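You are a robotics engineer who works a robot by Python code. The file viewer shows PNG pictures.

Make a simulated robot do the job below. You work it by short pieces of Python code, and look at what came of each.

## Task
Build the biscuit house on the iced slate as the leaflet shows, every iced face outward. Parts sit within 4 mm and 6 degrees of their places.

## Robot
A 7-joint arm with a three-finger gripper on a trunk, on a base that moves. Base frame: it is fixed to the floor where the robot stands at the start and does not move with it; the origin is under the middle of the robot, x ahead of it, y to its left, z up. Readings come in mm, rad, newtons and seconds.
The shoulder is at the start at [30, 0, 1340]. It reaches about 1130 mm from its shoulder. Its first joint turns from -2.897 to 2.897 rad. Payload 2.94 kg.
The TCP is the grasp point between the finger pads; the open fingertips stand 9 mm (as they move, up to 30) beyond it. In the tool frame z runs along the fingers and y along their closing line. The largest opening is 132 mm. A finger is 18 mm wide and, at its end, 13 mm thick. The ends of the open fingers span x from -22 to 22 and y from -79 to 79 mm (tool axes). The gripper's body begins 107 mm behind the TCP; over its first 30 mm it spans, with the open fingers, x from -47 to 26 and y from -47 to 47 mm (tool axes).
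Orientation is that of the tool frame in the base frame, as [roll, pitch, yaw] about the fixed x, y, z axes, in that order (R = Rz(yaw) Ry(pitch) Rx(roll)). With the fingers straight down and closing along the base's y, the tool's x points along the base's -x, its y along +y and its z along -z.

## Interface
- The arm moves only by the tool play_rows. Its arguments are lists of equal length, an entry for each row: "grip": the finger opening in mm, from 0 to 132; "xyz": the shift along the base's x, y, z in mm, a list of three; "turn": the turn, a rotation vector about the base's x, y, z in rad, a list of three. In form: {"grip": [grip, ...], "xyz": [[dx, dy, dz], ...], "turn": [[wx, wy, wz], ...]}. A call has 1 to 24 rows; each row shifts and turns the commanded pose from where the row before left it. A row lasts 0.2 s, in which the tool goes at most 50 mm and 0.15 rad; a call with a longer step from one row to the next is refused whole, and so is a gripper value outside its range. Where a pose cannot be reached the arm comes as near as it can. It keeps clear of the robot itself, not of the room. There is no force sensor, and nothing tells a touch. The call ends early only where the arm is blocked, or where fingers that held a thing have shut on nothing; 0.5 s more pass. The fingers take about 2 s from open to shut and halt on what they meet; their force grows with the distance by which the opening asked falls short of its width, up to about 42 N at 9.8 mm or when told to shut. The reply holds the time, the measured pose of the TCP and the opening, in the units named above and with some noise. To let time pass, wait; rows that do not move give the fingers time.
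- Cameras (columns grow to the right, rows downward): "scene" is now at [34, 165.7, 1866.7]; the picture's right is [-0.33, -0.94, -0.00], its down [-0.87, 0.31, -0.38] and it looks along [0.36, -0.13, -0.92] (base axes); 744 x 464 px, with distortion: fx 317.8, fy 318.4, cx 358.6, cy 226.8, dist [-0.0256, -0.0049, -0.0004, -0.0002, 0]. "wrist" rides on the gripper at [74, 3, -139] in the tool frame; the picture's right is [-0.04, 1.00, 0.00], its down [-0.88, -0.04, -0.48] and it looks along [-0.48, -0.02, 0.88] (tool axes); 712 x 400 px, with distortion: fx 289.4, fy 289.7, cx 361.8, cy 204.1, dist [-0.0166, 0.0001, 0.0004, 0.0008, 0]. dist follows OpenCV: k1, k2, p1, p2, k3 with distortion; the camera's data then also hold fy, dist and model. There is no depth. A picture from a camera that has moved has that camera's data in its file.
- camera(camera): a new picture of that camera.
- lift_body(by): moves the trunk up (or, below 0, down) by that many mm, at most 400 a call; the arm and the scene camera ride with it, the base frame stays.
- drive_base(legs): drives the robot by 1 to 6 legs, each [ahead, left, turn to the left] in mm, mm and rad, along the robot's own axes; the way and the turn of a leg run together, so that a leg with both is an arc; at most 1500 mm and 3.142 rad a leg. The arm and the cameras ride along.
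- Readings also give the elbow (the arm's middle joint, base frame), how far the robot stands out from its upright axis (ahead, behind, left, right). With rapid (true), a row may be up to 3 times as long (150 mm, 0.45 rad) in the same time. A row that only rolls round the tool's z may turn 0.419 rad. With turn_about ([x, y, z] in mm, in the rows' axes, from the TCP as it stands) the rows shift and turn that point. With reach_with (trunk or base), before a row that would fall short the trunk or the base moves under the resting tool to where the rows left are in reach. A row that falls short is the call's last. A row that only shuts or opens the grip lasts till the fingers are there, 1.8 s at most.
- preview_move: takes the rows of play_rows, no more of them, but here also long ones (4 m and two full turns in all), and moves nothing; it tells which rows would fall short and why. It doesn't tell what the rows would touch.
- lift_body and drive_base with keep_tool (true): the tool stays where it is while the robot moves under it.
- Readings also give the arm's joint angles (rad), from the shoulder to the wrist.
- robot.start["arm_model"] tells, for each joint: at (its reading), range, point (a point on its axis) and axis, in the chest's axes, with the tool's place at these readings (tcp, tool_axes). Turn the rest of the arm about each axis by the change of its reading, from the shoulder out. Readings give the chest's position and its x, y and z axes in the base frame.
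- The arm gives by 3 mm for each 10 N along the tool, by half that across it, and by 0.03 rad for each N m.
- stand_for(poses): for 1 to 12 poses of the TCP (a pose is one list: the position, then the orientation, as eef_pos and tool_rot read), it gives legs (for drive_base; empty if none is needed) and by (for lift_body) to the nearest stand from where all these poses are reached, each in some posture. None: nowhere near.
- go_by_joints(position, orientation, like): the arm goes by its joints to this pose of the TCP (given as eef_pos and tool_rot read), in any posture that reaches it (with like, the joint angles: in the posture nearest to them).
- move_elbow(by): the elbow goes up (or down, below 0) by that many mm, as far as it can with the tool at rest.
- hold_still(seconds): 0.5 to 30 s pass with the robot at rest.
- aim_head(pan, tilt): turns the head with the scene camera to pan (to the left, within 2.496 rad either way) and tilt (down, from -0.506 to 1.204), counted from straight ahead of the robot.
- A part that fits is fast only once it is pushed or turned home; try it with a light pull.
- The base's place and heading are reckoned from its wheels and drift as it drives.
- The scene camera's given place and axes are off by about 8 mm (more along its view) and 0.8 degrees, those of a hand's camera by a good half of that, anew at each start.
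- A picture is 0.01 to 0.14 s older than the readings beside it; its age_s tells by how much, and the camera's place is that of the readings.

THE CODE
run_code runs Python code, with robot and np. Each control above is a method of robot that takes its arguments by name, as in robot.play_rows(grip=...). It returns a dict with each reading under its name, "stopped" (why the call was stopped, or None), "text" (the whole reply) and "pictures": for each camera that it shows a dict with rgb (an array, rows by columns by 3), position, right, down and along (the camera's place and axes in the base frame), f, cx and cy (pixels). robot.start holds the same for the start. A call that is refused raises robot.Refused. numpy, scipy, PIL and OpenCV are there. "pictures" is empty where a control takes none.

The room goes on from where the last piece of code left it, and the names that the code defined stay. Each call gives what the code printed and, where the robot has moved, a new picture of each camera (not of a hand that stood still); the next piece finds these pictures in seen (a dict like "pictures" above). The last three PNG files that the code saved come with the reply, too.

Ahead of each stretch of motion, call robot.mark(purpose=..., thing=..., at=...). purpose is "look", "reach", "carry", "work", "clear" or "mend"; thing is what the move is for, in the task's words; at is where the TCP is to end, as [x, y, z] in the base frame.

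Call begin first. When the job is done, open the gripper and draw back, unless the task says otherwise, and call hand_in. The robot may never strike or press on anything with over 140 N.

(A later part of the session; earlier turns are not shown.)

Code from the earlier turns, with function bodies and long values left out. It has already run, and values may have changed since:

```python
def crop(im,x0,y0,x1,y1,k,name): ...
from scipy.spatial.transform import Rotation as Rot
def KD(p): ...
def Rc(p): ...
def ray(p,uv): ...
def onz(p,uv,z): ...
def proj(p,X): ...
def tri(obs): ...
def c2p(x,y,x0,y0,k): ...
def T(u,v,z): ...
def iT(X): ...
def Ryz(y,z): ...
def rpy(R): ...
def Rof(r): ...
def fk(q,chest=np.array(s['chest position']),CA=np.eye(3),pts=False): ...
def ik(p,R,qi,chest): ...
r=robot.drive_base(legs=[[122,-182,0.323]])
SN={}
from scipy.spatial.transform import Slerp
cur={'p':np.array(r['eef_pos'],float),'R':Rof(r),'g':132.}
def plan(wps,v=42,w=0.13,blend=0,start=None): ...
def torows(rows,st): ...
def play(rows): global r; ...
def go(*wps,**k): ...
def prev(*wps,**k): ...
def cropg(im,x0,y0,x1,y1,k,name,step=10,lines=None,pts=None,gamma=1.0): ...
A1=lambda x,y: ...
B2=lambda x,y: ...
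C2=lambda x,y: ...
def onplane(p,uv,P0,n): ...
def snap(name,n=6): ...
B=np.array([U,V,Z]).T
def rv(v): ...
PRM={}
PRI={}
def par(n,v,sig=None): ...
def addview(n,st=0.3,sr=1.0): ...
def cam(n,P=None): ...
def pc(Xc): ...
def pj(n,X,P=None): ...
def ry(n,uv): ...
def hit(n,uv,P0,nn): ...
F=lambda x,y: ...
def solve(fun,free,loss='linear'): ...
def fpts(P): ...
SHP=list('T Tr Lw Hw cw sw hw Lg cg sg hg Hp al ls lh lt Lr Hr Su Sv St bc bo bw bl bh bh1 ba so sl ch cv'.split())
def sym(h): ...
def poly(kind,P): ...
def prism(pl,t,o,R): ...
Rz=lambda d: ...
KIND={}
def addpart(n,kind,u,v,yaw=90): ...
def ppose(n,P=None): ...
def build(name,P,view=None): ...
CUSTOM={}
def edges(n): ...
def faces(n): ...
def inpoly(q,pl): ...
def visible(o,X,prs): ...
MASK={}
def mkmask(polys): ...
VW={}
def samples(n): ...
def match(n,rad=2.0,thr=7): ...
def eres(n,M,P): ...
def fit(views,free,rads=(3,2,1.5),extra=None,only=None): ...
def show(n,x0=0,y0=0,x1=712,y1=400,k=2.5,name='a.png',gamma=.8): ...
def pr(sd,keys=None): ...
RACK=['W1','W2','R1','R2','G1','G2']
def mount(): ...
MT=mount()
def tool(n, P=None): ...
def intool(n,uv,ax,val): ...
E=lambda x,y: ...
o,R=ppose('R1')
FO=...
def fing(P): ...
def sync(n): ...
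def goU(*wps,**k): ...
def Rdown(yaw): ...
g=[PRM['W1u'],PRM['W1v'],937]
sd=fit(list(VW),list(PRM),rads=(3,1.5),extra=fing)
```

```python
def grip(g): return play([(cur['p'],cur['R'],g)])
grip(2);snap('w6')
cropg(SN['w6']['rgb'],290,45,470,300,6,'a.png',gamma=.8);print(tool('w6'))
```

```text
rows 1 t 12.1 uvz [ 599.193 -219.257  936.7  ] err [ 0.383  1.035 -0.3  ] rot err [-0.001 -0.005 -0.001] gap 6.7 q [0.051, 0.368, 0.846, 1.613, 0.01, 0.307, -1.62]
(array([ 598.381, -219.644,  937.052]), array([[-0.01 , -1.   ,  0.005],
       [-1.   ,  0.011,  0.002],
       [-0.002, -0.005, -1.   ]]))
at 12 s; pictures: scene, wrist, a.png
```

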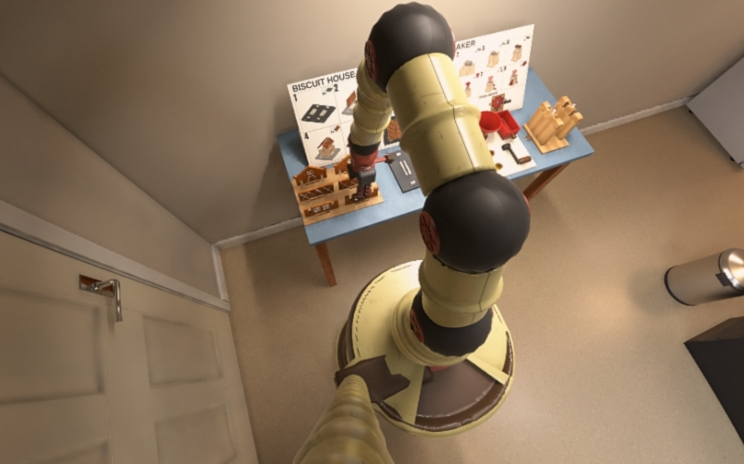

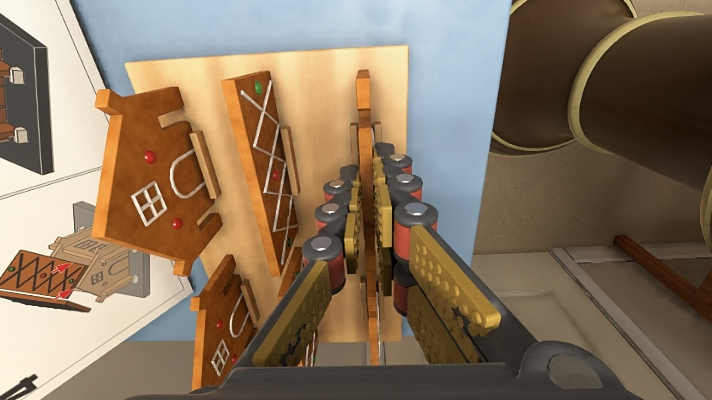

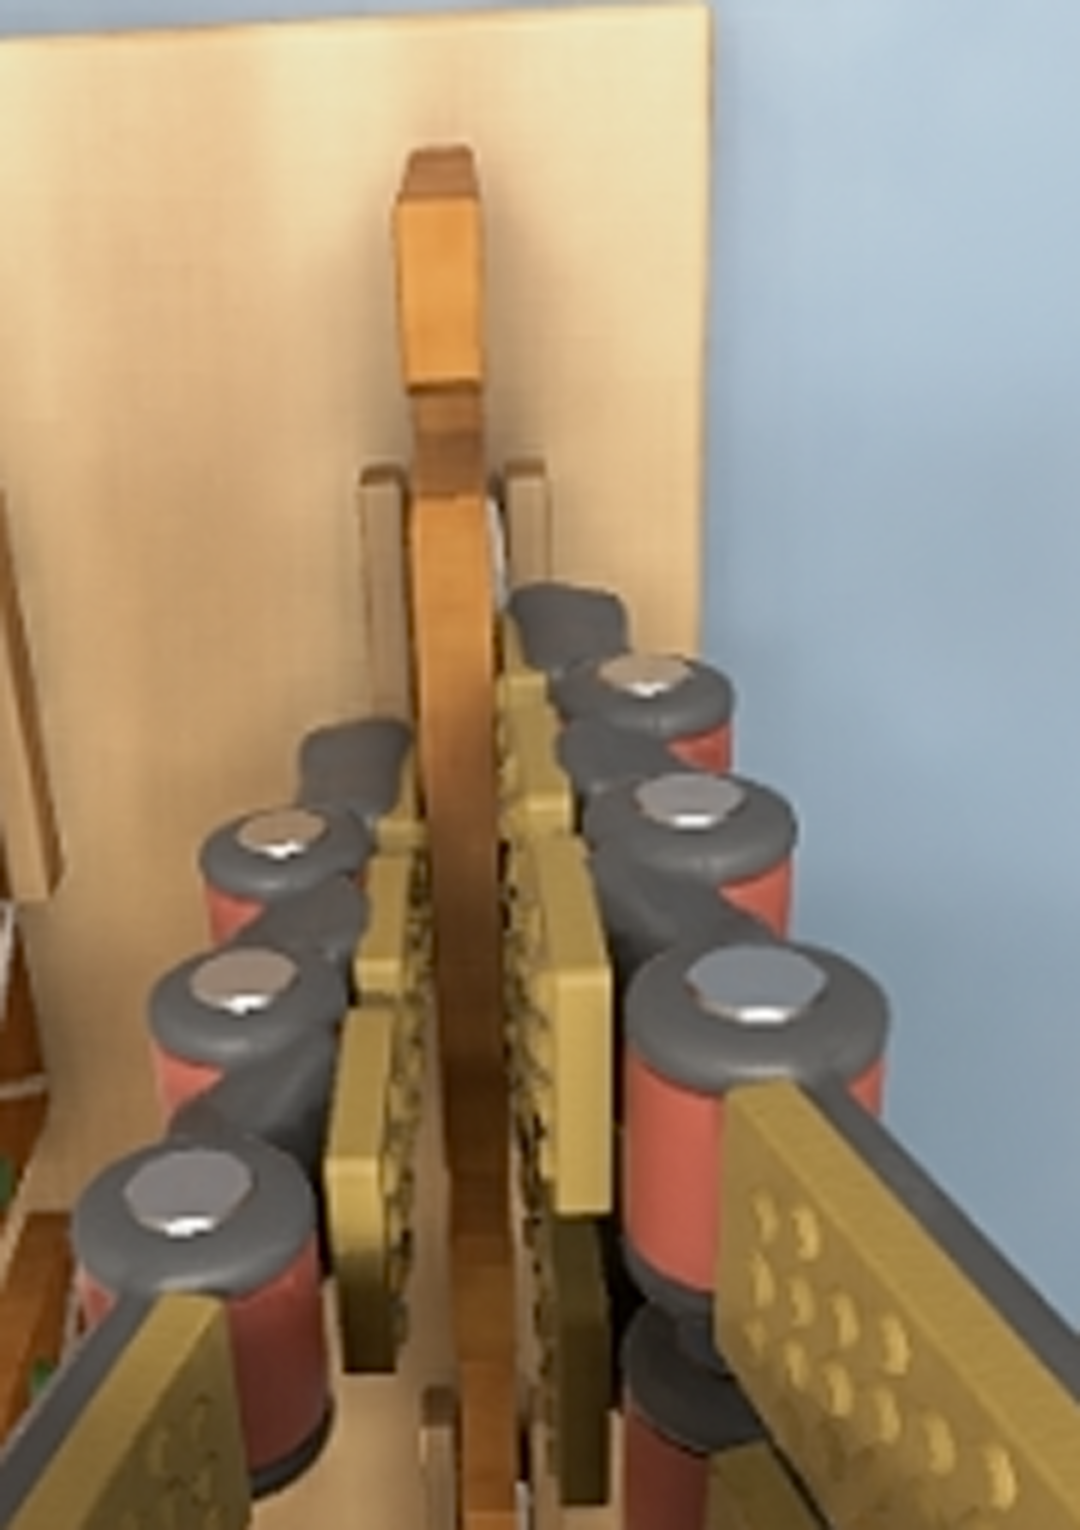

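```python
MASK[7]=mkmask([[(339,163),(355,161),(357,195),(358,275),(335,290),(292,370),(210,390),(302,240),(313,208),(322,183)],[(378,140),(395,141),(412,155),(423,178),(439,208),(550,340),(600,400),(430,370),(395,305),(379,295),(377,215)]])
def hold(name,part,view,st=(.5,.5,.7),sr=(15,8,8)):
    p,R=tool(view);o,Q=ppose(part);t0=R.T@(o-p);Q0=R.T@Q;KIND[name]=KIND[part];c=np.array([0,0,24.])
    for i,a,b in zip('xyz',st,sr): par(name+'t'+i,0,a);par(name+'r'+i,0,b)
    def rel(P):
        D=rv(np.array([P[name+'r'+i] for i in 'xyz'])/1000)
        return c+D@(t0-c)+[P[name+'t'+i] for i in 'xyz'],D@Q0
    def f(P,v):
        p,R=tool(v,P);t,Q=rel(P);return p+R@t,R@Q
    CUSTOM[name]=f;REL[name]=rel
REL={}
def toolfor(name,o,Q):
    t,Q0=REL[name](PRM);R=Q@Q0.T;return o-R@t,R
def slate(du,dv,dz=0): return np.array([PRM['Scu'],PRM['Scv'],PRM['zs']])+Rz(PRM['Syaw'])@[du,dv,dz]
def flow(wps,v=44,w=0.14,cut=0.3):
    # wps in uvz: (pos,R or None,grip or None[,speed]); corners rounded, evenly paced
    P=[B.T@cur['p']];Rs=[B.T@cur['R']];G=[cur['g']];S=[v]
    for wp in wps:
        P.append(np.array(wp[0],float));Rs.append(Rs[-1] if wp[1] is None else wp[1]);G.append(G[-1] if wp[2] is None else wp[2]);S.append(wp[3] if len(wp)>3 else v)
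    c=[0]
    for i in range(1,len(P)): c.append(c[-1]+max(1e-3,np.linalg.norm(P[i]-P[i-1])/S[i],Rot.from_matrix(Rs[i]@Rs[i-1].T).magnitude()/w))
    c=np.array(c);n=int(np.ceil(c[-1]));sl=Slerp(c,Rot.from_matrix(Rs));P=np.array(P);rows=[]
    for k in range(1,n+1):
        t=min(c[-1],c[-1]*k/n);h=min(0.7,t,c[-1]-t);ts=np.clip(t+np.linspace(-h,h,7),0,c[-1])
        p=np.array([np.interp(ts,c,P[:,j]).mean() for j in range(3)]);R=sl(ts).mean().as_matrix()
        rows.append((B@p,B@R,G[min(len(G)-1,np.searchsorted(c,t-1e-6))]))
    return rows
def pv(rows): print(len(rows),robot.preview_move(**torows(rows if len(rows)<=24 else [rows[int(i)] for i in np.linspace(0,len(rows)-1,24)],cur))['text'])
hold('H1','W1','w6');print(REL['H1'](PRM))
p,R=toolfor('H1',slate(0,PRM['bc'],20),Rz(PRM['Syaw']));print(p,R)
c=iT(cur['p'])
rows=flow([(c+[0,0,45],None,None,25),([606,-285,1005],Rdown(-108),None),(p+[-4,10,22],Rdown(-172),None),(p,R,None,18)]);pv(rows)
robot.mark(purpose='carry',thing='first side wall',at=list(B@(p-[0,0,20])))
play(rows);snap('w7');addview('w7');VW['w7']=(['S','H1','R1','R2','G1','G2','W2'],MASK[7])
sd=fit(list(VW),list(PRM),rads=(3,1.5),extra=fing);pr(sd,[k for k in sd if k not in SHP and k[0]!='w']);show('w7',170,20,470,300,5);print(tool('w7'));print(CUSTOM['H1'](PRM,'w7'),slate(0,PRM['bc']))
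```

```text
(array([ 0.288, -0.138, 68.269]), array([[-1.   ,  0.003, -0.002],
       [ 0.003,  1.   , -0.002],
       [ 0.002, -0.002, -1.   ]]))
[ 664.081 -412.898  961.548] [[-0.999 -0.034  0.002]
 [-0.034  0.999 -0.002]
 [-0.002 -0.002 -1.   ]]
14 every row is in reach
rows 14 t 16.2 uvz [ 664.211 -412.894  961.3  ] err [ 0.13   0.004 -0.248] rot err [-0.002 -0.004  0.001] gap 6.7 q [0.38, 0.52, 0.707, 1.396, 0.002, 0.508, -0.417]
{'w1': (572, 0.12), 'w2': (1682, 0.12), 'w3': (1294, 0.15), 'w4': (986, 0.11), 'w5': (1005, 0.14), 'w7': (1482, 0.14)}
ctx -0.91±0.21; crx -2.50±0.65; cty 2.33±0.47; cry -10.95±1.10; ctz 0.64±0.63; crz -1.81±1.41; zr 869.00±0.62; zs 874.25±0.67; Scu 664.37±0.46; Scv -450.37±0.38; Syaw 2.06±0.10; W1u 598.56±0.30; W1v -219.75±0.38; W1y 89.52±0.10; W1l -0.18±0.07; W2u 599.64±0.47; W2v -76.51±0.71; W2y 89.46±0.11; W2l -0.07±0.09; R1u 663.14±0.39; R1v -220.31±0.44; R1y 89.51±0.10; R1l -0.07±0.08; R2u 664.30±0.53; R2v -77.08±0.75; R2y 89.47±0.11; R2l -0.07±0.11; G1u 727.88±0.51; G1v -220.78±0.50; G1y 89.49±0.11; G1l -0.29±0.07; G2u 729.00±0.62; G2v -77.58±0.79; G2y 89.55±0.12; G2l -0.18±0.07; f1y 20.21±0.21; f1z 27.28±1.23; f2y 21.94±0.27; f2z -22.31±1.11; f3y 22.76±0.26; f3z -48.14±0.96; f4y 65.97±0.33; f4z 6.53±1.09; fx 0.24±0.34; fy 0.41±0.22; H1tx -0.30±0.33; H1rx 7.84±4.93; H1ty 0.24±0.24; H1ry 2.37±2.85; H1tz -0.69±0.58; H1rz 3.38±1.91
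(array([ 663.822, -412.967,  960.928]), array([[-0.999, -0.037,  0.008],
       [-0.037,  0.999, -0.003],
       [-0.008, -0.004, -1.   ]]))
(array([ 664.254, -413.445,  893.352]), array([[ 0.999, -0.036, -0.004],
       [ 0.036,  0.999,  0.009],
       [ 0.003, -0.009,  1.   ]])) [ 663.015 -412.709  874.253]
at 16 s; pictures: scene, wrist, a.png
```

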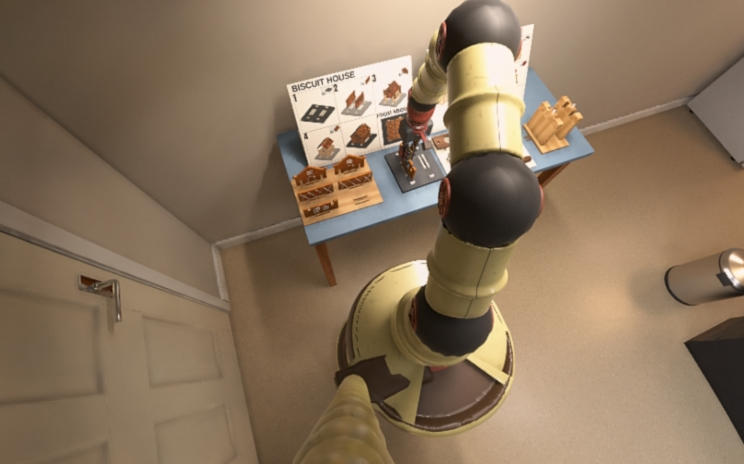

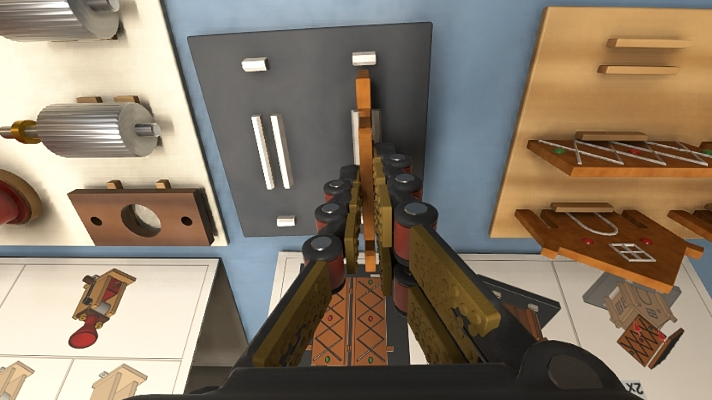

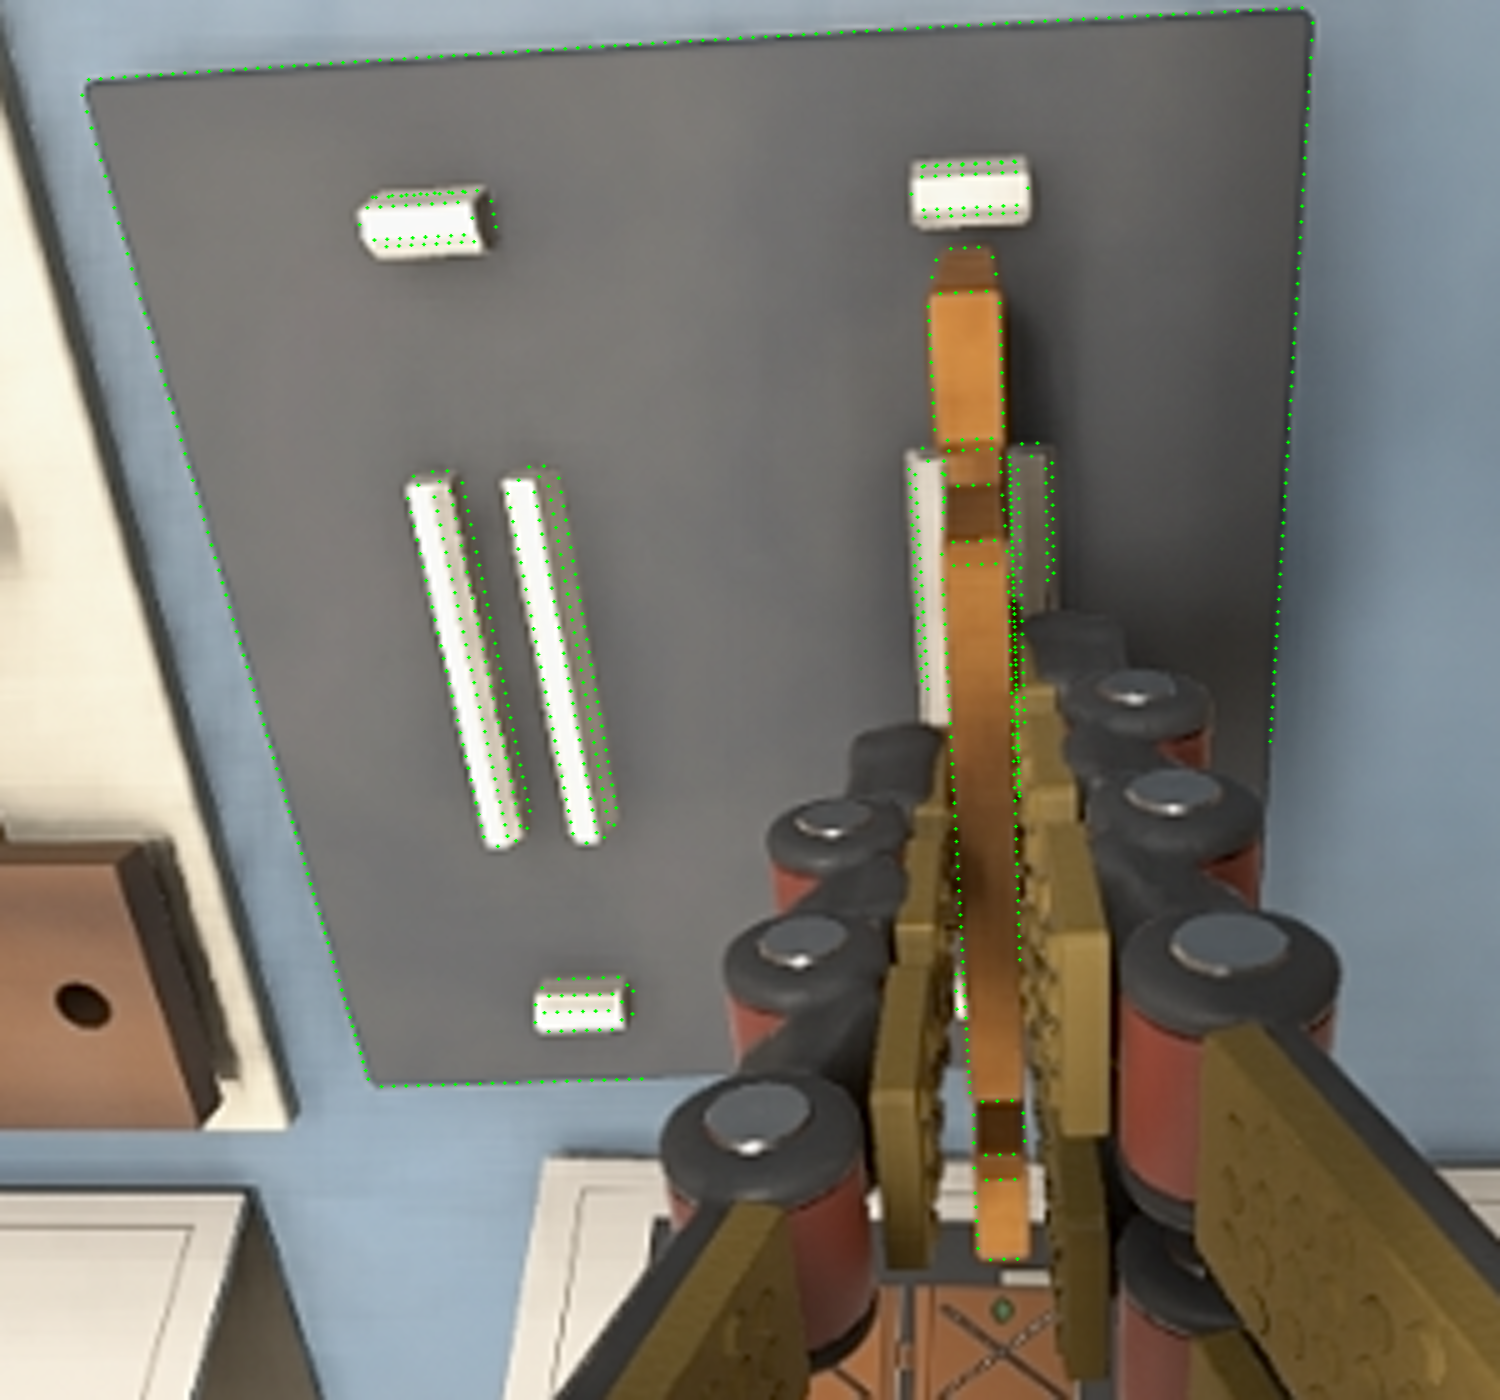

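```python
for k in 'bo bw bh1 ba so'.split(): PRM.pop(k);SHP.remove(k)
for k,v in dict(bi=4.6,bO=10.6,bx=2,bz=3,si=60.5,sO=66.5,sh=9).items(): par(k,v,1);SHP.append(k)
_build=build
def build(name,P,view=None):
    if name!='S': return _build(name,P,view)
    o=np.array([P['Scu'],P['Scv'],P['zs']]);R=Rz(P['Syaw'])
    out=[prism(sym([(P['Su'],-P['St']),(P['Su'],0)]),P['Sv'],o,R)]
    f=lambda i,O,h:[(i,0),(O,0),(O,h),(i+P['bx'],h),(i,h-P['bz'])]
    for a in(-1,1):
        c=o+R@[0,a*P['bc'],0]
        for b in(0,180):
            out.append(prism(f(P['bi'],P['bO'],P['bh']),P['bl'],c,R@Rz(90+b)))
            out.append(prism(f(P['si'],P['sO'],P['sh']),P['sl'],c,R@Rz(b)))
    return out
sd=fit(list(VW),list(PRM),rads=(2,1.5,1.2),extra=fing);pr(sd,[k for k in sd if k[0] not in 'wfRG']);show('w7',170,20,470,300,5);print(tool('w7'));print(CUSTOM['H1'](PRM,'w7'),slate(0,PRM['bc']))
```

```text
{'w1': (575, 0.11), 'w2': (1601, 0.1), 'w3': (1248, 0.1), 'w4': (983, 0.1), 'w5': (999, 0.14), 'w7': (1403, 0.11)}
ctx -0.99±0.21; crx -3.01±0.65; cty 2.23±0.47; cry -10.94±1.09; ctz 0.41±0.63; crz -0.37±1.41; T 6.74±0.03; Tr 6.72±0.04; Lw 59.53±0.16; Hw 59.38±0.21; cw 39.84±0.11; sw 4.51±0.06; hw 29.05±0.33; Lg 55.78±0.14; cg 37.76±0.10; sg 4.39±0.04; hg 30.96±0.17; Hp 97.16±0.26; al 40.13±0.07; ls 48.39±0.13; lh 8.98±0.07; lt 9.33±0.10; Lr 61.94±0.17; Hr 59.10±0.20; Su 84.24±0.22; Sv 84.31±0.22; St 11.55±0.17; bc 37.65±0.10; bl 29.63±0.12; bh 10.00±0.11; sl 7.85±0.07; ch 1.67±0.09; cv 3.04±0.14; zr 869.19±0.62; zs 873.86±0.67; Scu 664.31±0.46; Scv -450.23±0.37; Syaw 1.98±0.10; W1u 598.59±0.30; W1v -219.62±0.38; W1y 89.43±0.10; W1l -0.15±0.07; W2u 599.85±0.47; W2v -76.23±0.70; W2y 89.44±0.11; W2l -0.05±0.09; H1tx -0.31±0.33; H1rx 7.24±4.93; H1ty 0.19±0.24; H1ry 2.57±2.74; H1tz -0.75±0.58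; H1rz 4.54±1.90; bi 4.04±0.04; bO 9.60±0.04; bx 2.04±0.05; bz 2.55±0.12; si 60.31±0.17; sO 66.66±0.18; sh 9.78±0.11
(array([ 663.784, -412.922,  960.794]), array([[-0.999, -0.037,  0.007],
       [-0.037,  0.999, -0.003],
       [-0.007, -0.003, -1.   ]]))
(array([ 664.197, -413.406,  893.285]), array([[ 0.999, -0.035, -0.003],
       [ 0.035,  0.999,  0.008],
       [ 0.003, -0.008,  1.   ]])) [ 663.012 -412.603  873.861]
at 16 s; pictures: a.png
```

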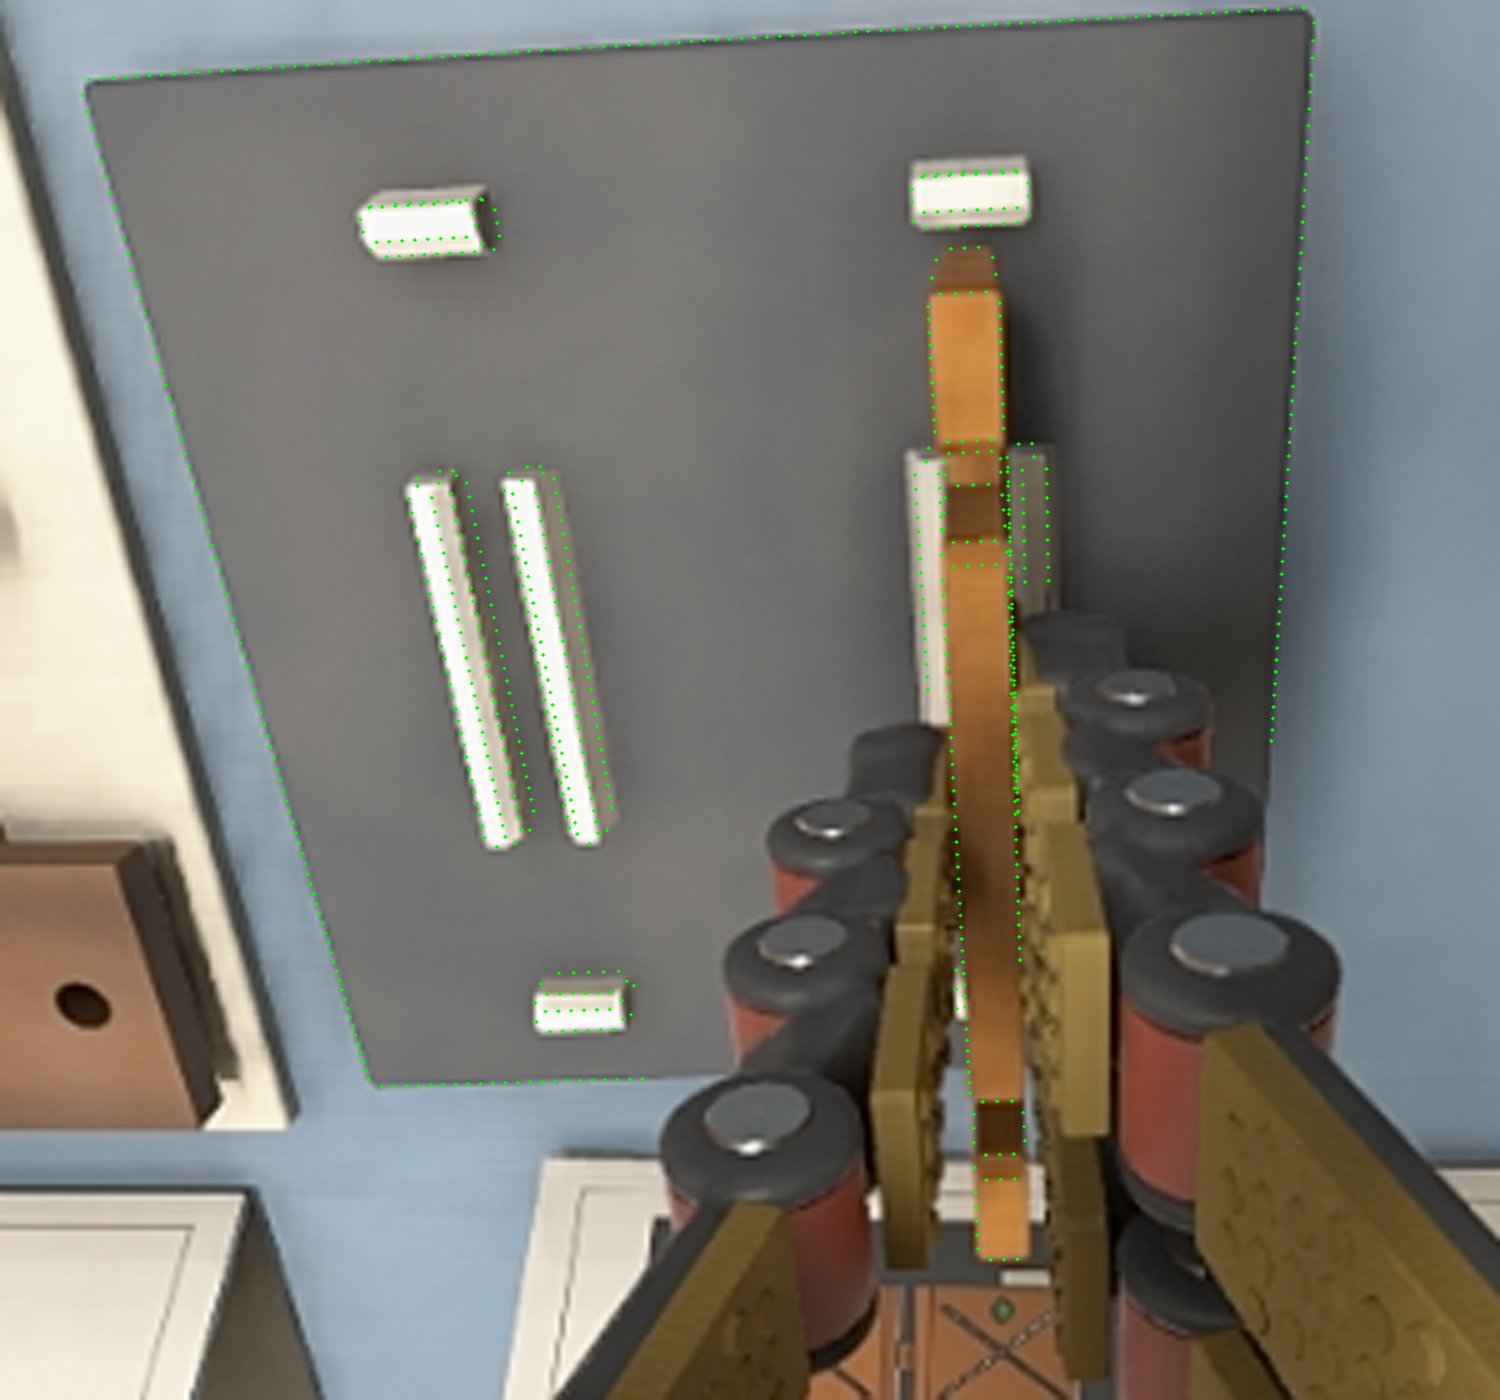

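```python
def vkeys(n): return [n+a+i for a in 'tr' for i in 'xyz']
def look(n,objs,mask,extra_free=(),rads=(3,1.5)):
    snap(n);addview(n,.5,1.5);VW[n]=(objs,MASK[mask])
    sd=fit([n],vkeys(n)+list(extra_free),rads=rads);pr(sd);return sd
def inslate(o,Q):
    Rs=Rz(PRM['Syaw']);return Rs.T@(o-slate(0,0)),np.degrees(Rot.from_matrix(Rs.T@Q).as_euler('xyz'))
c=iT(cur['p'])+[-1.1,.7,0]
goU((c+[0,0,-6],None,None,6),(c+[0,0,-19.7],None,None,4))
look('w8',['S','H1','R1','R2','G1','G2','W2'],7);print(inslate(*CUSTOM['H1'](PRM,'w8')));show('w8',170,20,470,300,5)
```

```text
rows 6 t 17.7 uvz [ 663.485 -411.913  942.8  ] err [0.504 0.285 0.952] rot err [-0.001 -0.     0.001] gap 6.7 q [0.377, 0.552, 0.716, 1.379, -0.005, 0.487, -0.407]
{'w8': (1400, 0.12)}
w8tx 0.57±0.08; w8ty -0.56±0.11; w8tz 0.20±0.04; w8rx -2.00±0.48; w8ry 0.00±0.30; w8rz 0.44±0.15
(array([-0.327, 37.994,  1.178]), array([-0.591,  0.112,  0.026]))
at 18 s; pictures: scene, wrist, a.png
```

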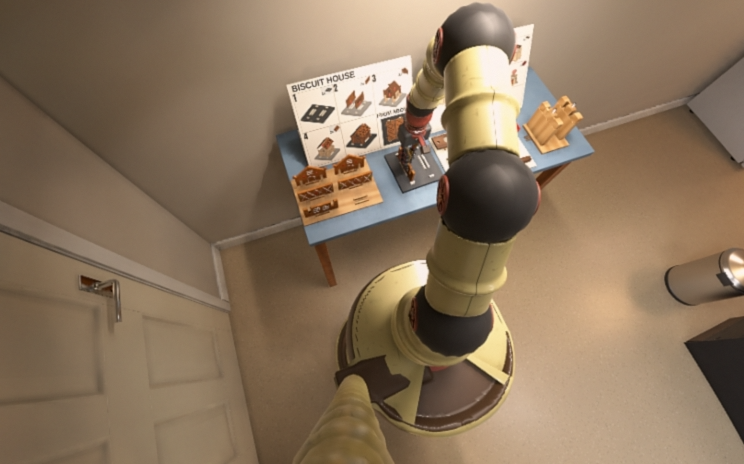

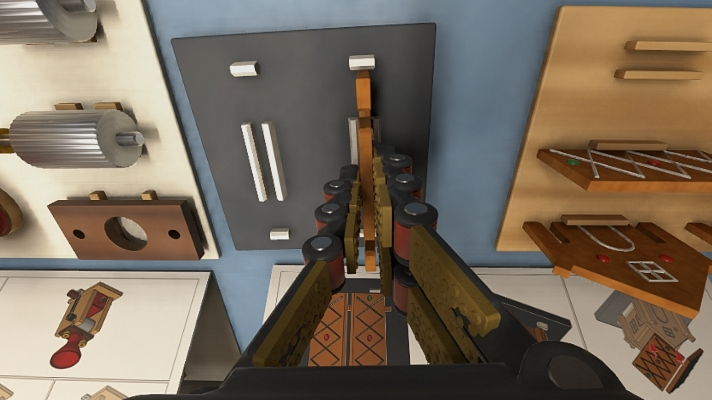

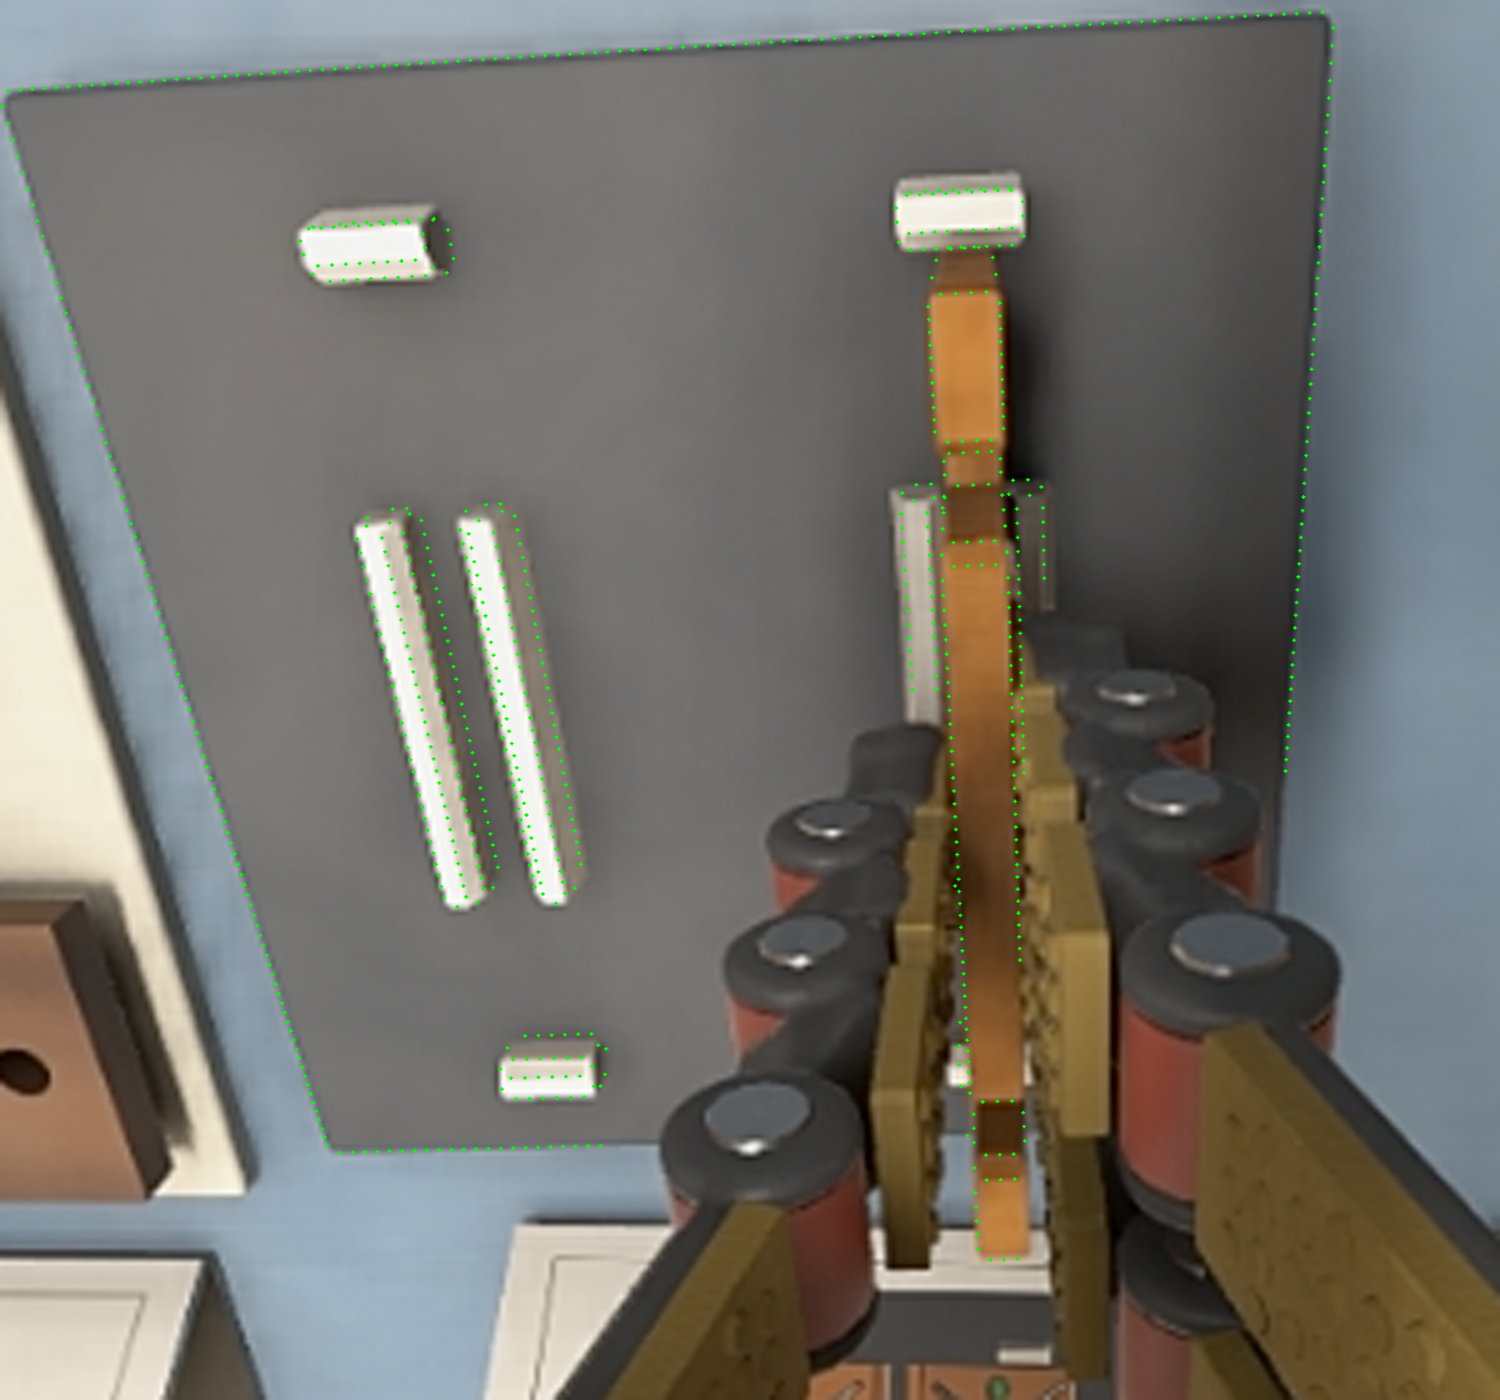

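```python
c=iT(cur['p'])
goU((c+[0,0,-1.8],None,None,2))
look('w9',['S','H1','R1','R2','G1','G2','W2'],7);print(inslate(*CUSTOM['H1'](PRM,'w9')),tool('w8')[0],tool('w9')[0])
```

```text
rows 1 t 18.0 uvz [ 663.485 -411.913  942.8  ] err [0.504 0.285 2.752] rot err [-0.001 -0.     0.001] gap 6.7 q [0.377, 0.553, 0.716, 1.377, -0.005, 0.487, -0.407]
{'w9': (1389, 0.12)}
w9tx 0.51±0.08; w9ty -0.32±0.11; w9tz 0.29±0.04; w9rx -0.96±0.48; w9ry 0.34±0.30; w9rz 0.71±0.15
(array([-0.274, 38.009,  1.085]), array([-0.576,  0.139,  0.021])) [ 662.568 -411.633  942.548] [ 662.653 -411.633  942.455]
at 18 s; pictures: scene, wrist
```

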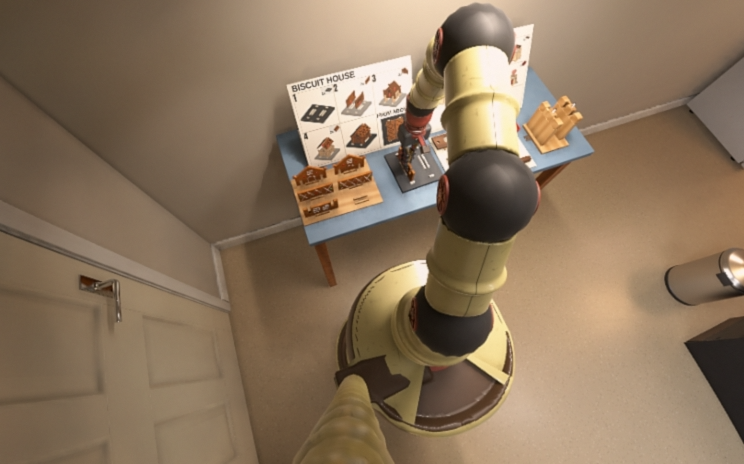

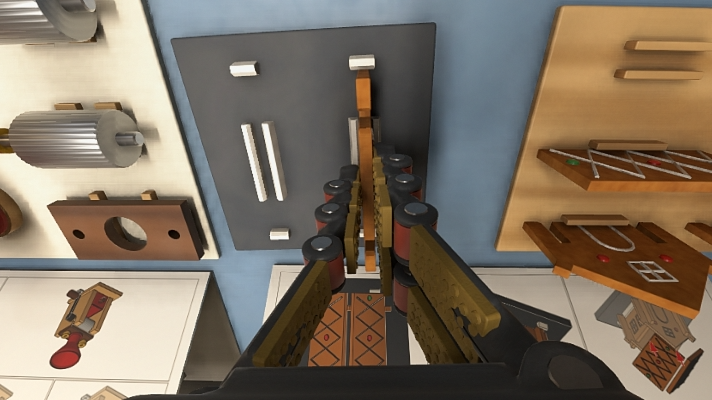

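```python
c=iT(cur['p'])
robot.mark(purpose='clear',thing='first side wall',at=list(B@(c+[0,0,45])))
grip(22)
g=np.array([PRM['W2u']+.3,PRM['W2v'],937.]);Rg=Rdown(PRM['W2y'])
rows=flow([(c+[0,0,42],None,None,22),(c+[-12,45,55],Rdown(170),None),(g+[0,-12,48],Rdown(93),None),(g+[0,0,26],Rg,None,25),(g,Rg,None,15)]);pv(rows)
robot.mark(purpose='reach',thing='second side wall',at=list(B@g))
play(rows)
addpart('W1p','wall',*slate(0,PRM['bc'])[:2],PRM['Syaw']);PRI['W1pl']=(0,2)
snap('w10');addview('w10');VW['w10']=(['S','W1p','R1','R2','G1','G2','W2'],MASK[22])
CAL=['w1','w2','w3','w4','w5','w7','w10']
sd=fit(CAL,[k for k in PRM if k[:2] not in('w8','w9')],rads=(3,1.5),extra=fing);pr(sd,[k for k in sd if k not in SHP and k[0] not in 'wf']);show('w10');print(tool('w10'))
```

```text
rows 1 t 19.1 uvz [ 662.346 -412.481  939.7  ] err [-0.635 -0.282 -0.348] rot err [-0.     0.     0.001] gap 22.1 q [0.379, 0.555, 0.717, 1.377, -0.005, 0.483, -0.41]
16 every row is in reach
rows 16 t 23.4 uvz [599.925 -75.88  936.5  ] err [-0.23   0.346 -0.5  ] rot err [0.    0.    0.005] gap 22.1 q [-0.248, 0.401, 0.824, 1.578, 0.002, 0.335, 1.824]
{'w1': (579, 0.12), 'w2': (1631, 0.11), 'w3': (1282, 0.11), 'w4': (993, 0.11), 'w5': (1008, 0.14), 'w7': (1448, 0.13), 'w10': (867, 0.15)}
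ctx -1.09±0.18; crx -2.73±0.55; cty 2.77±0.33; cry -9.87±0.76; ctz -0.01±0.55; crz -1.29±0.99; zr 869.08±0.61; zs 873.68±0.66; Scu 664.82±0.35; Scv -450.28±0.29; Syaw 2.05±0.07; W1u 598.59±0.18; W1v -219.07±0.16; W1y 89.52±0.07; W1l -0.18±0.06; W2u 599.63±0.25; W2v -75.25±0.25; W2y 89.51±0.07; W2l -0.01±0.08; R1u 663.39±0.20; R1v -219.61±0.18; R1y 89.49±0.07; R1l -0.00±0.07; R2u 664.56±0.26; R2v -75.75±0.27; R2y 89.46±0.08; R2l 0.02±0.08; G1u 728.27±0.25; G1v -220.16±0.21; G1y 89.46±0.07; G1l -0.22±0.06; G2u 729.51±0.30; G2v -76.33±0.28; G2y 89.52±0.07; G2l -0.14±0.06; H1tx -0.68±0.19; H1rx 7.22±4.93; H1ty 0.25±0.17; H1ry 2.57±2.70; H1tz -0.86±0.57; H1rz 3.20±1.49; W1pu 663.01±10.00; W1pv -412.60±10.00; W1py 1.98±1.50; W1pl -0.00±2.00
(array([598.988, -75.384, 936.436]), array([[ 0.005,  1.   , -0.001],
       [ 1.   , -0.005, -0.001],
       [-0.001, -0.001, -1.   ]]))
at 23 s; pictures: scene, wrist, a.png
```

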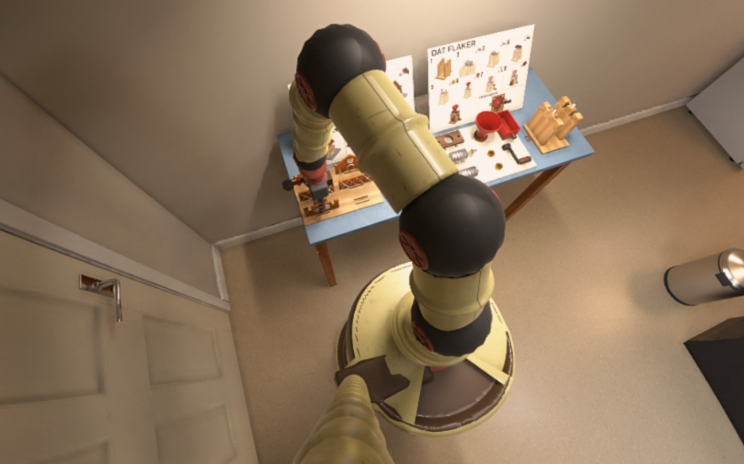

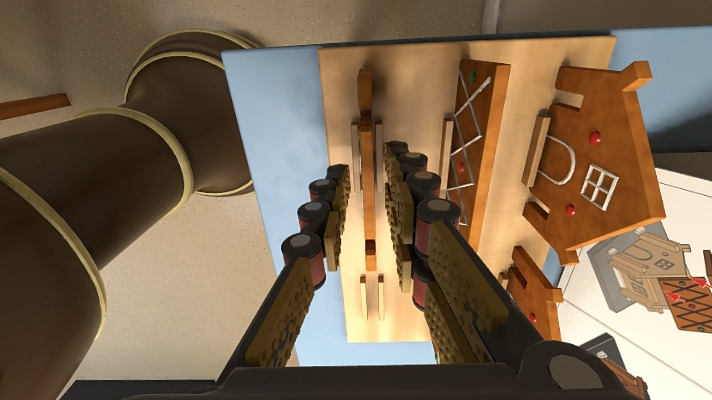

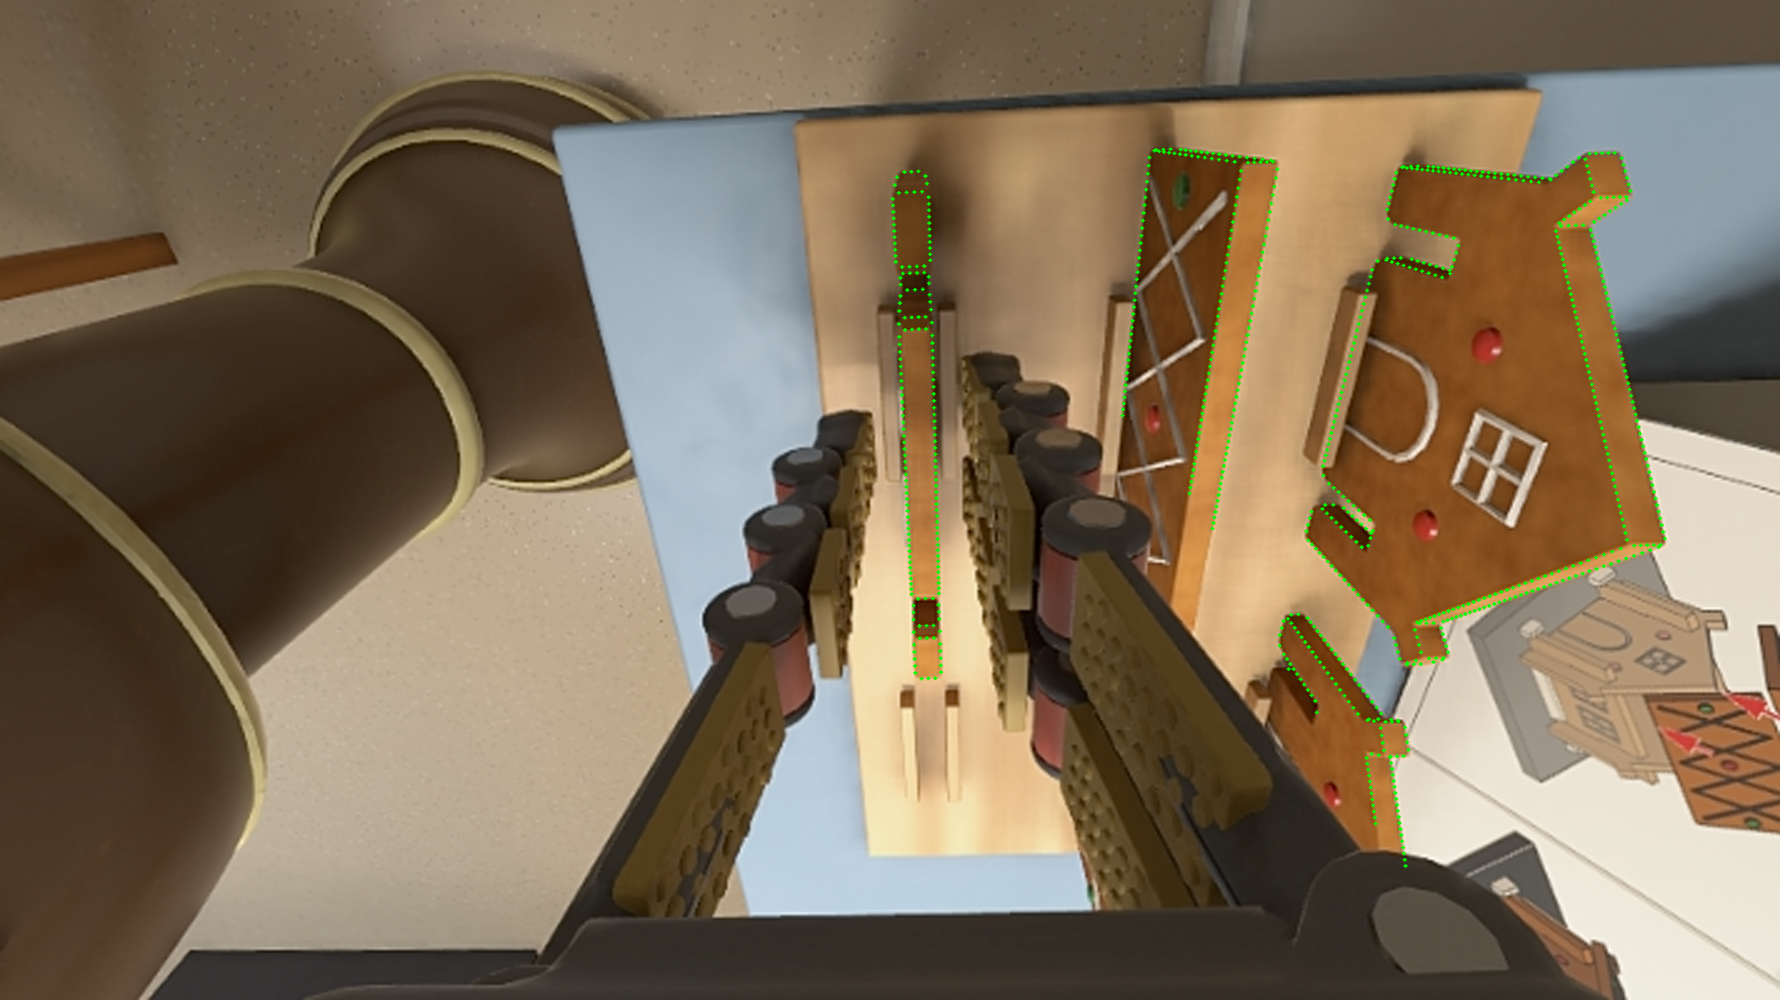

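```python
grip(2)
assert 4<r['finger_gap']<9
snap('w11');hold('H2','W2','w10');print(REL['H2'](PRM))
p,R=toolfor('H2',slate(0,-PRM['bc'],21),Rz(PRM['Syaw']+180));print(p,R)
c=iT(cur['p'])
rows=flow([(c+[0,0,35],None,None,22),([602,-150,1015],Rdown(100),None),(p+[-6,22,62],Rdown(177),None),(p+[0,0,35],R,None,30),(p,R,None,20)]);pv(rows)
robot.mark(purpose='carry',thing='second side wall',at=list(B@(p-[0,0,20])))
play(rows)
HK=lambda n:[n+a+i for a in 'tr' for i in 'xyz']
PK=lambda n:[n+i for i in 'uvyl']
look('w12',['S','H2','W1p','R1','G1'],7,HK('H2')+PK('W1p'));print(inslate(*CUSTOM['H2'](PRM,'w12')),inslate(*ppose('W1p')));show('w12',270,10,570,300,5)
```

```text
rows 1 t 24.6 uvz [600.494 -75.754 935.2  ] err [ 0.339  0.472 -1.8  ] rot err [-0.002  0.002  0.004] gap 7.1 q [-0.248, 0.401, 0.822, 1.576, 0.0, 0.339, 1.826]
(array([ 0.215,  0.731, 67.351]), array([[ 1.   ,  0.004, -0.001],
       [ 0.004, -1.   , -0.001],
       [-0.001,  0.001, -1.   ]]))
[ 666.325 -488.591  962.035] [[-0.999 -0.039  0.001]
 [-0.039  0.999 -0.001]
 [-0.001 -0.001 -1.   ]]
17 every row is in reach
rows 17 t 29.0 uvz [ 666.686 -489.013  960.6  ] err [ 0.361 -0.422 -1.435] rot err [ 0.002 -0.007 -0.001] gap 7.1 q [0.494, 0.595, 0.654, 1.316, 0.01, 0.565, -0.539]
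{'w12': (1246, 0.14)}
w12tx 0.08±0.15; w12ty -0.51±0.17; w12tz 0.37±0.10; w12rx -0.02±0.69; w12ry -0.18±0.60; w12rz 0.25±0.29; H2tx 0.42±0.09; H2ty -0.64±0.09; H2tz -0.25±0.23; H2rx 3.43±5.22; H2ry 4.42±2.69; H2rz -1.83±0.96; W1pu 663.65±0.06; W1pv -411.37±0.09; W1py 2.03±0.05; W1pl -0.02±0.10
(array([ -0.135, -37.855,  19.329]), array([   0.17 ,    0.064, -179.984])) (array([ 0.223, 38.922,  0.   ]), array([-0.024,  0.   , -0.022]))
at 29 s; pictures: scene, wrist, a.png
```

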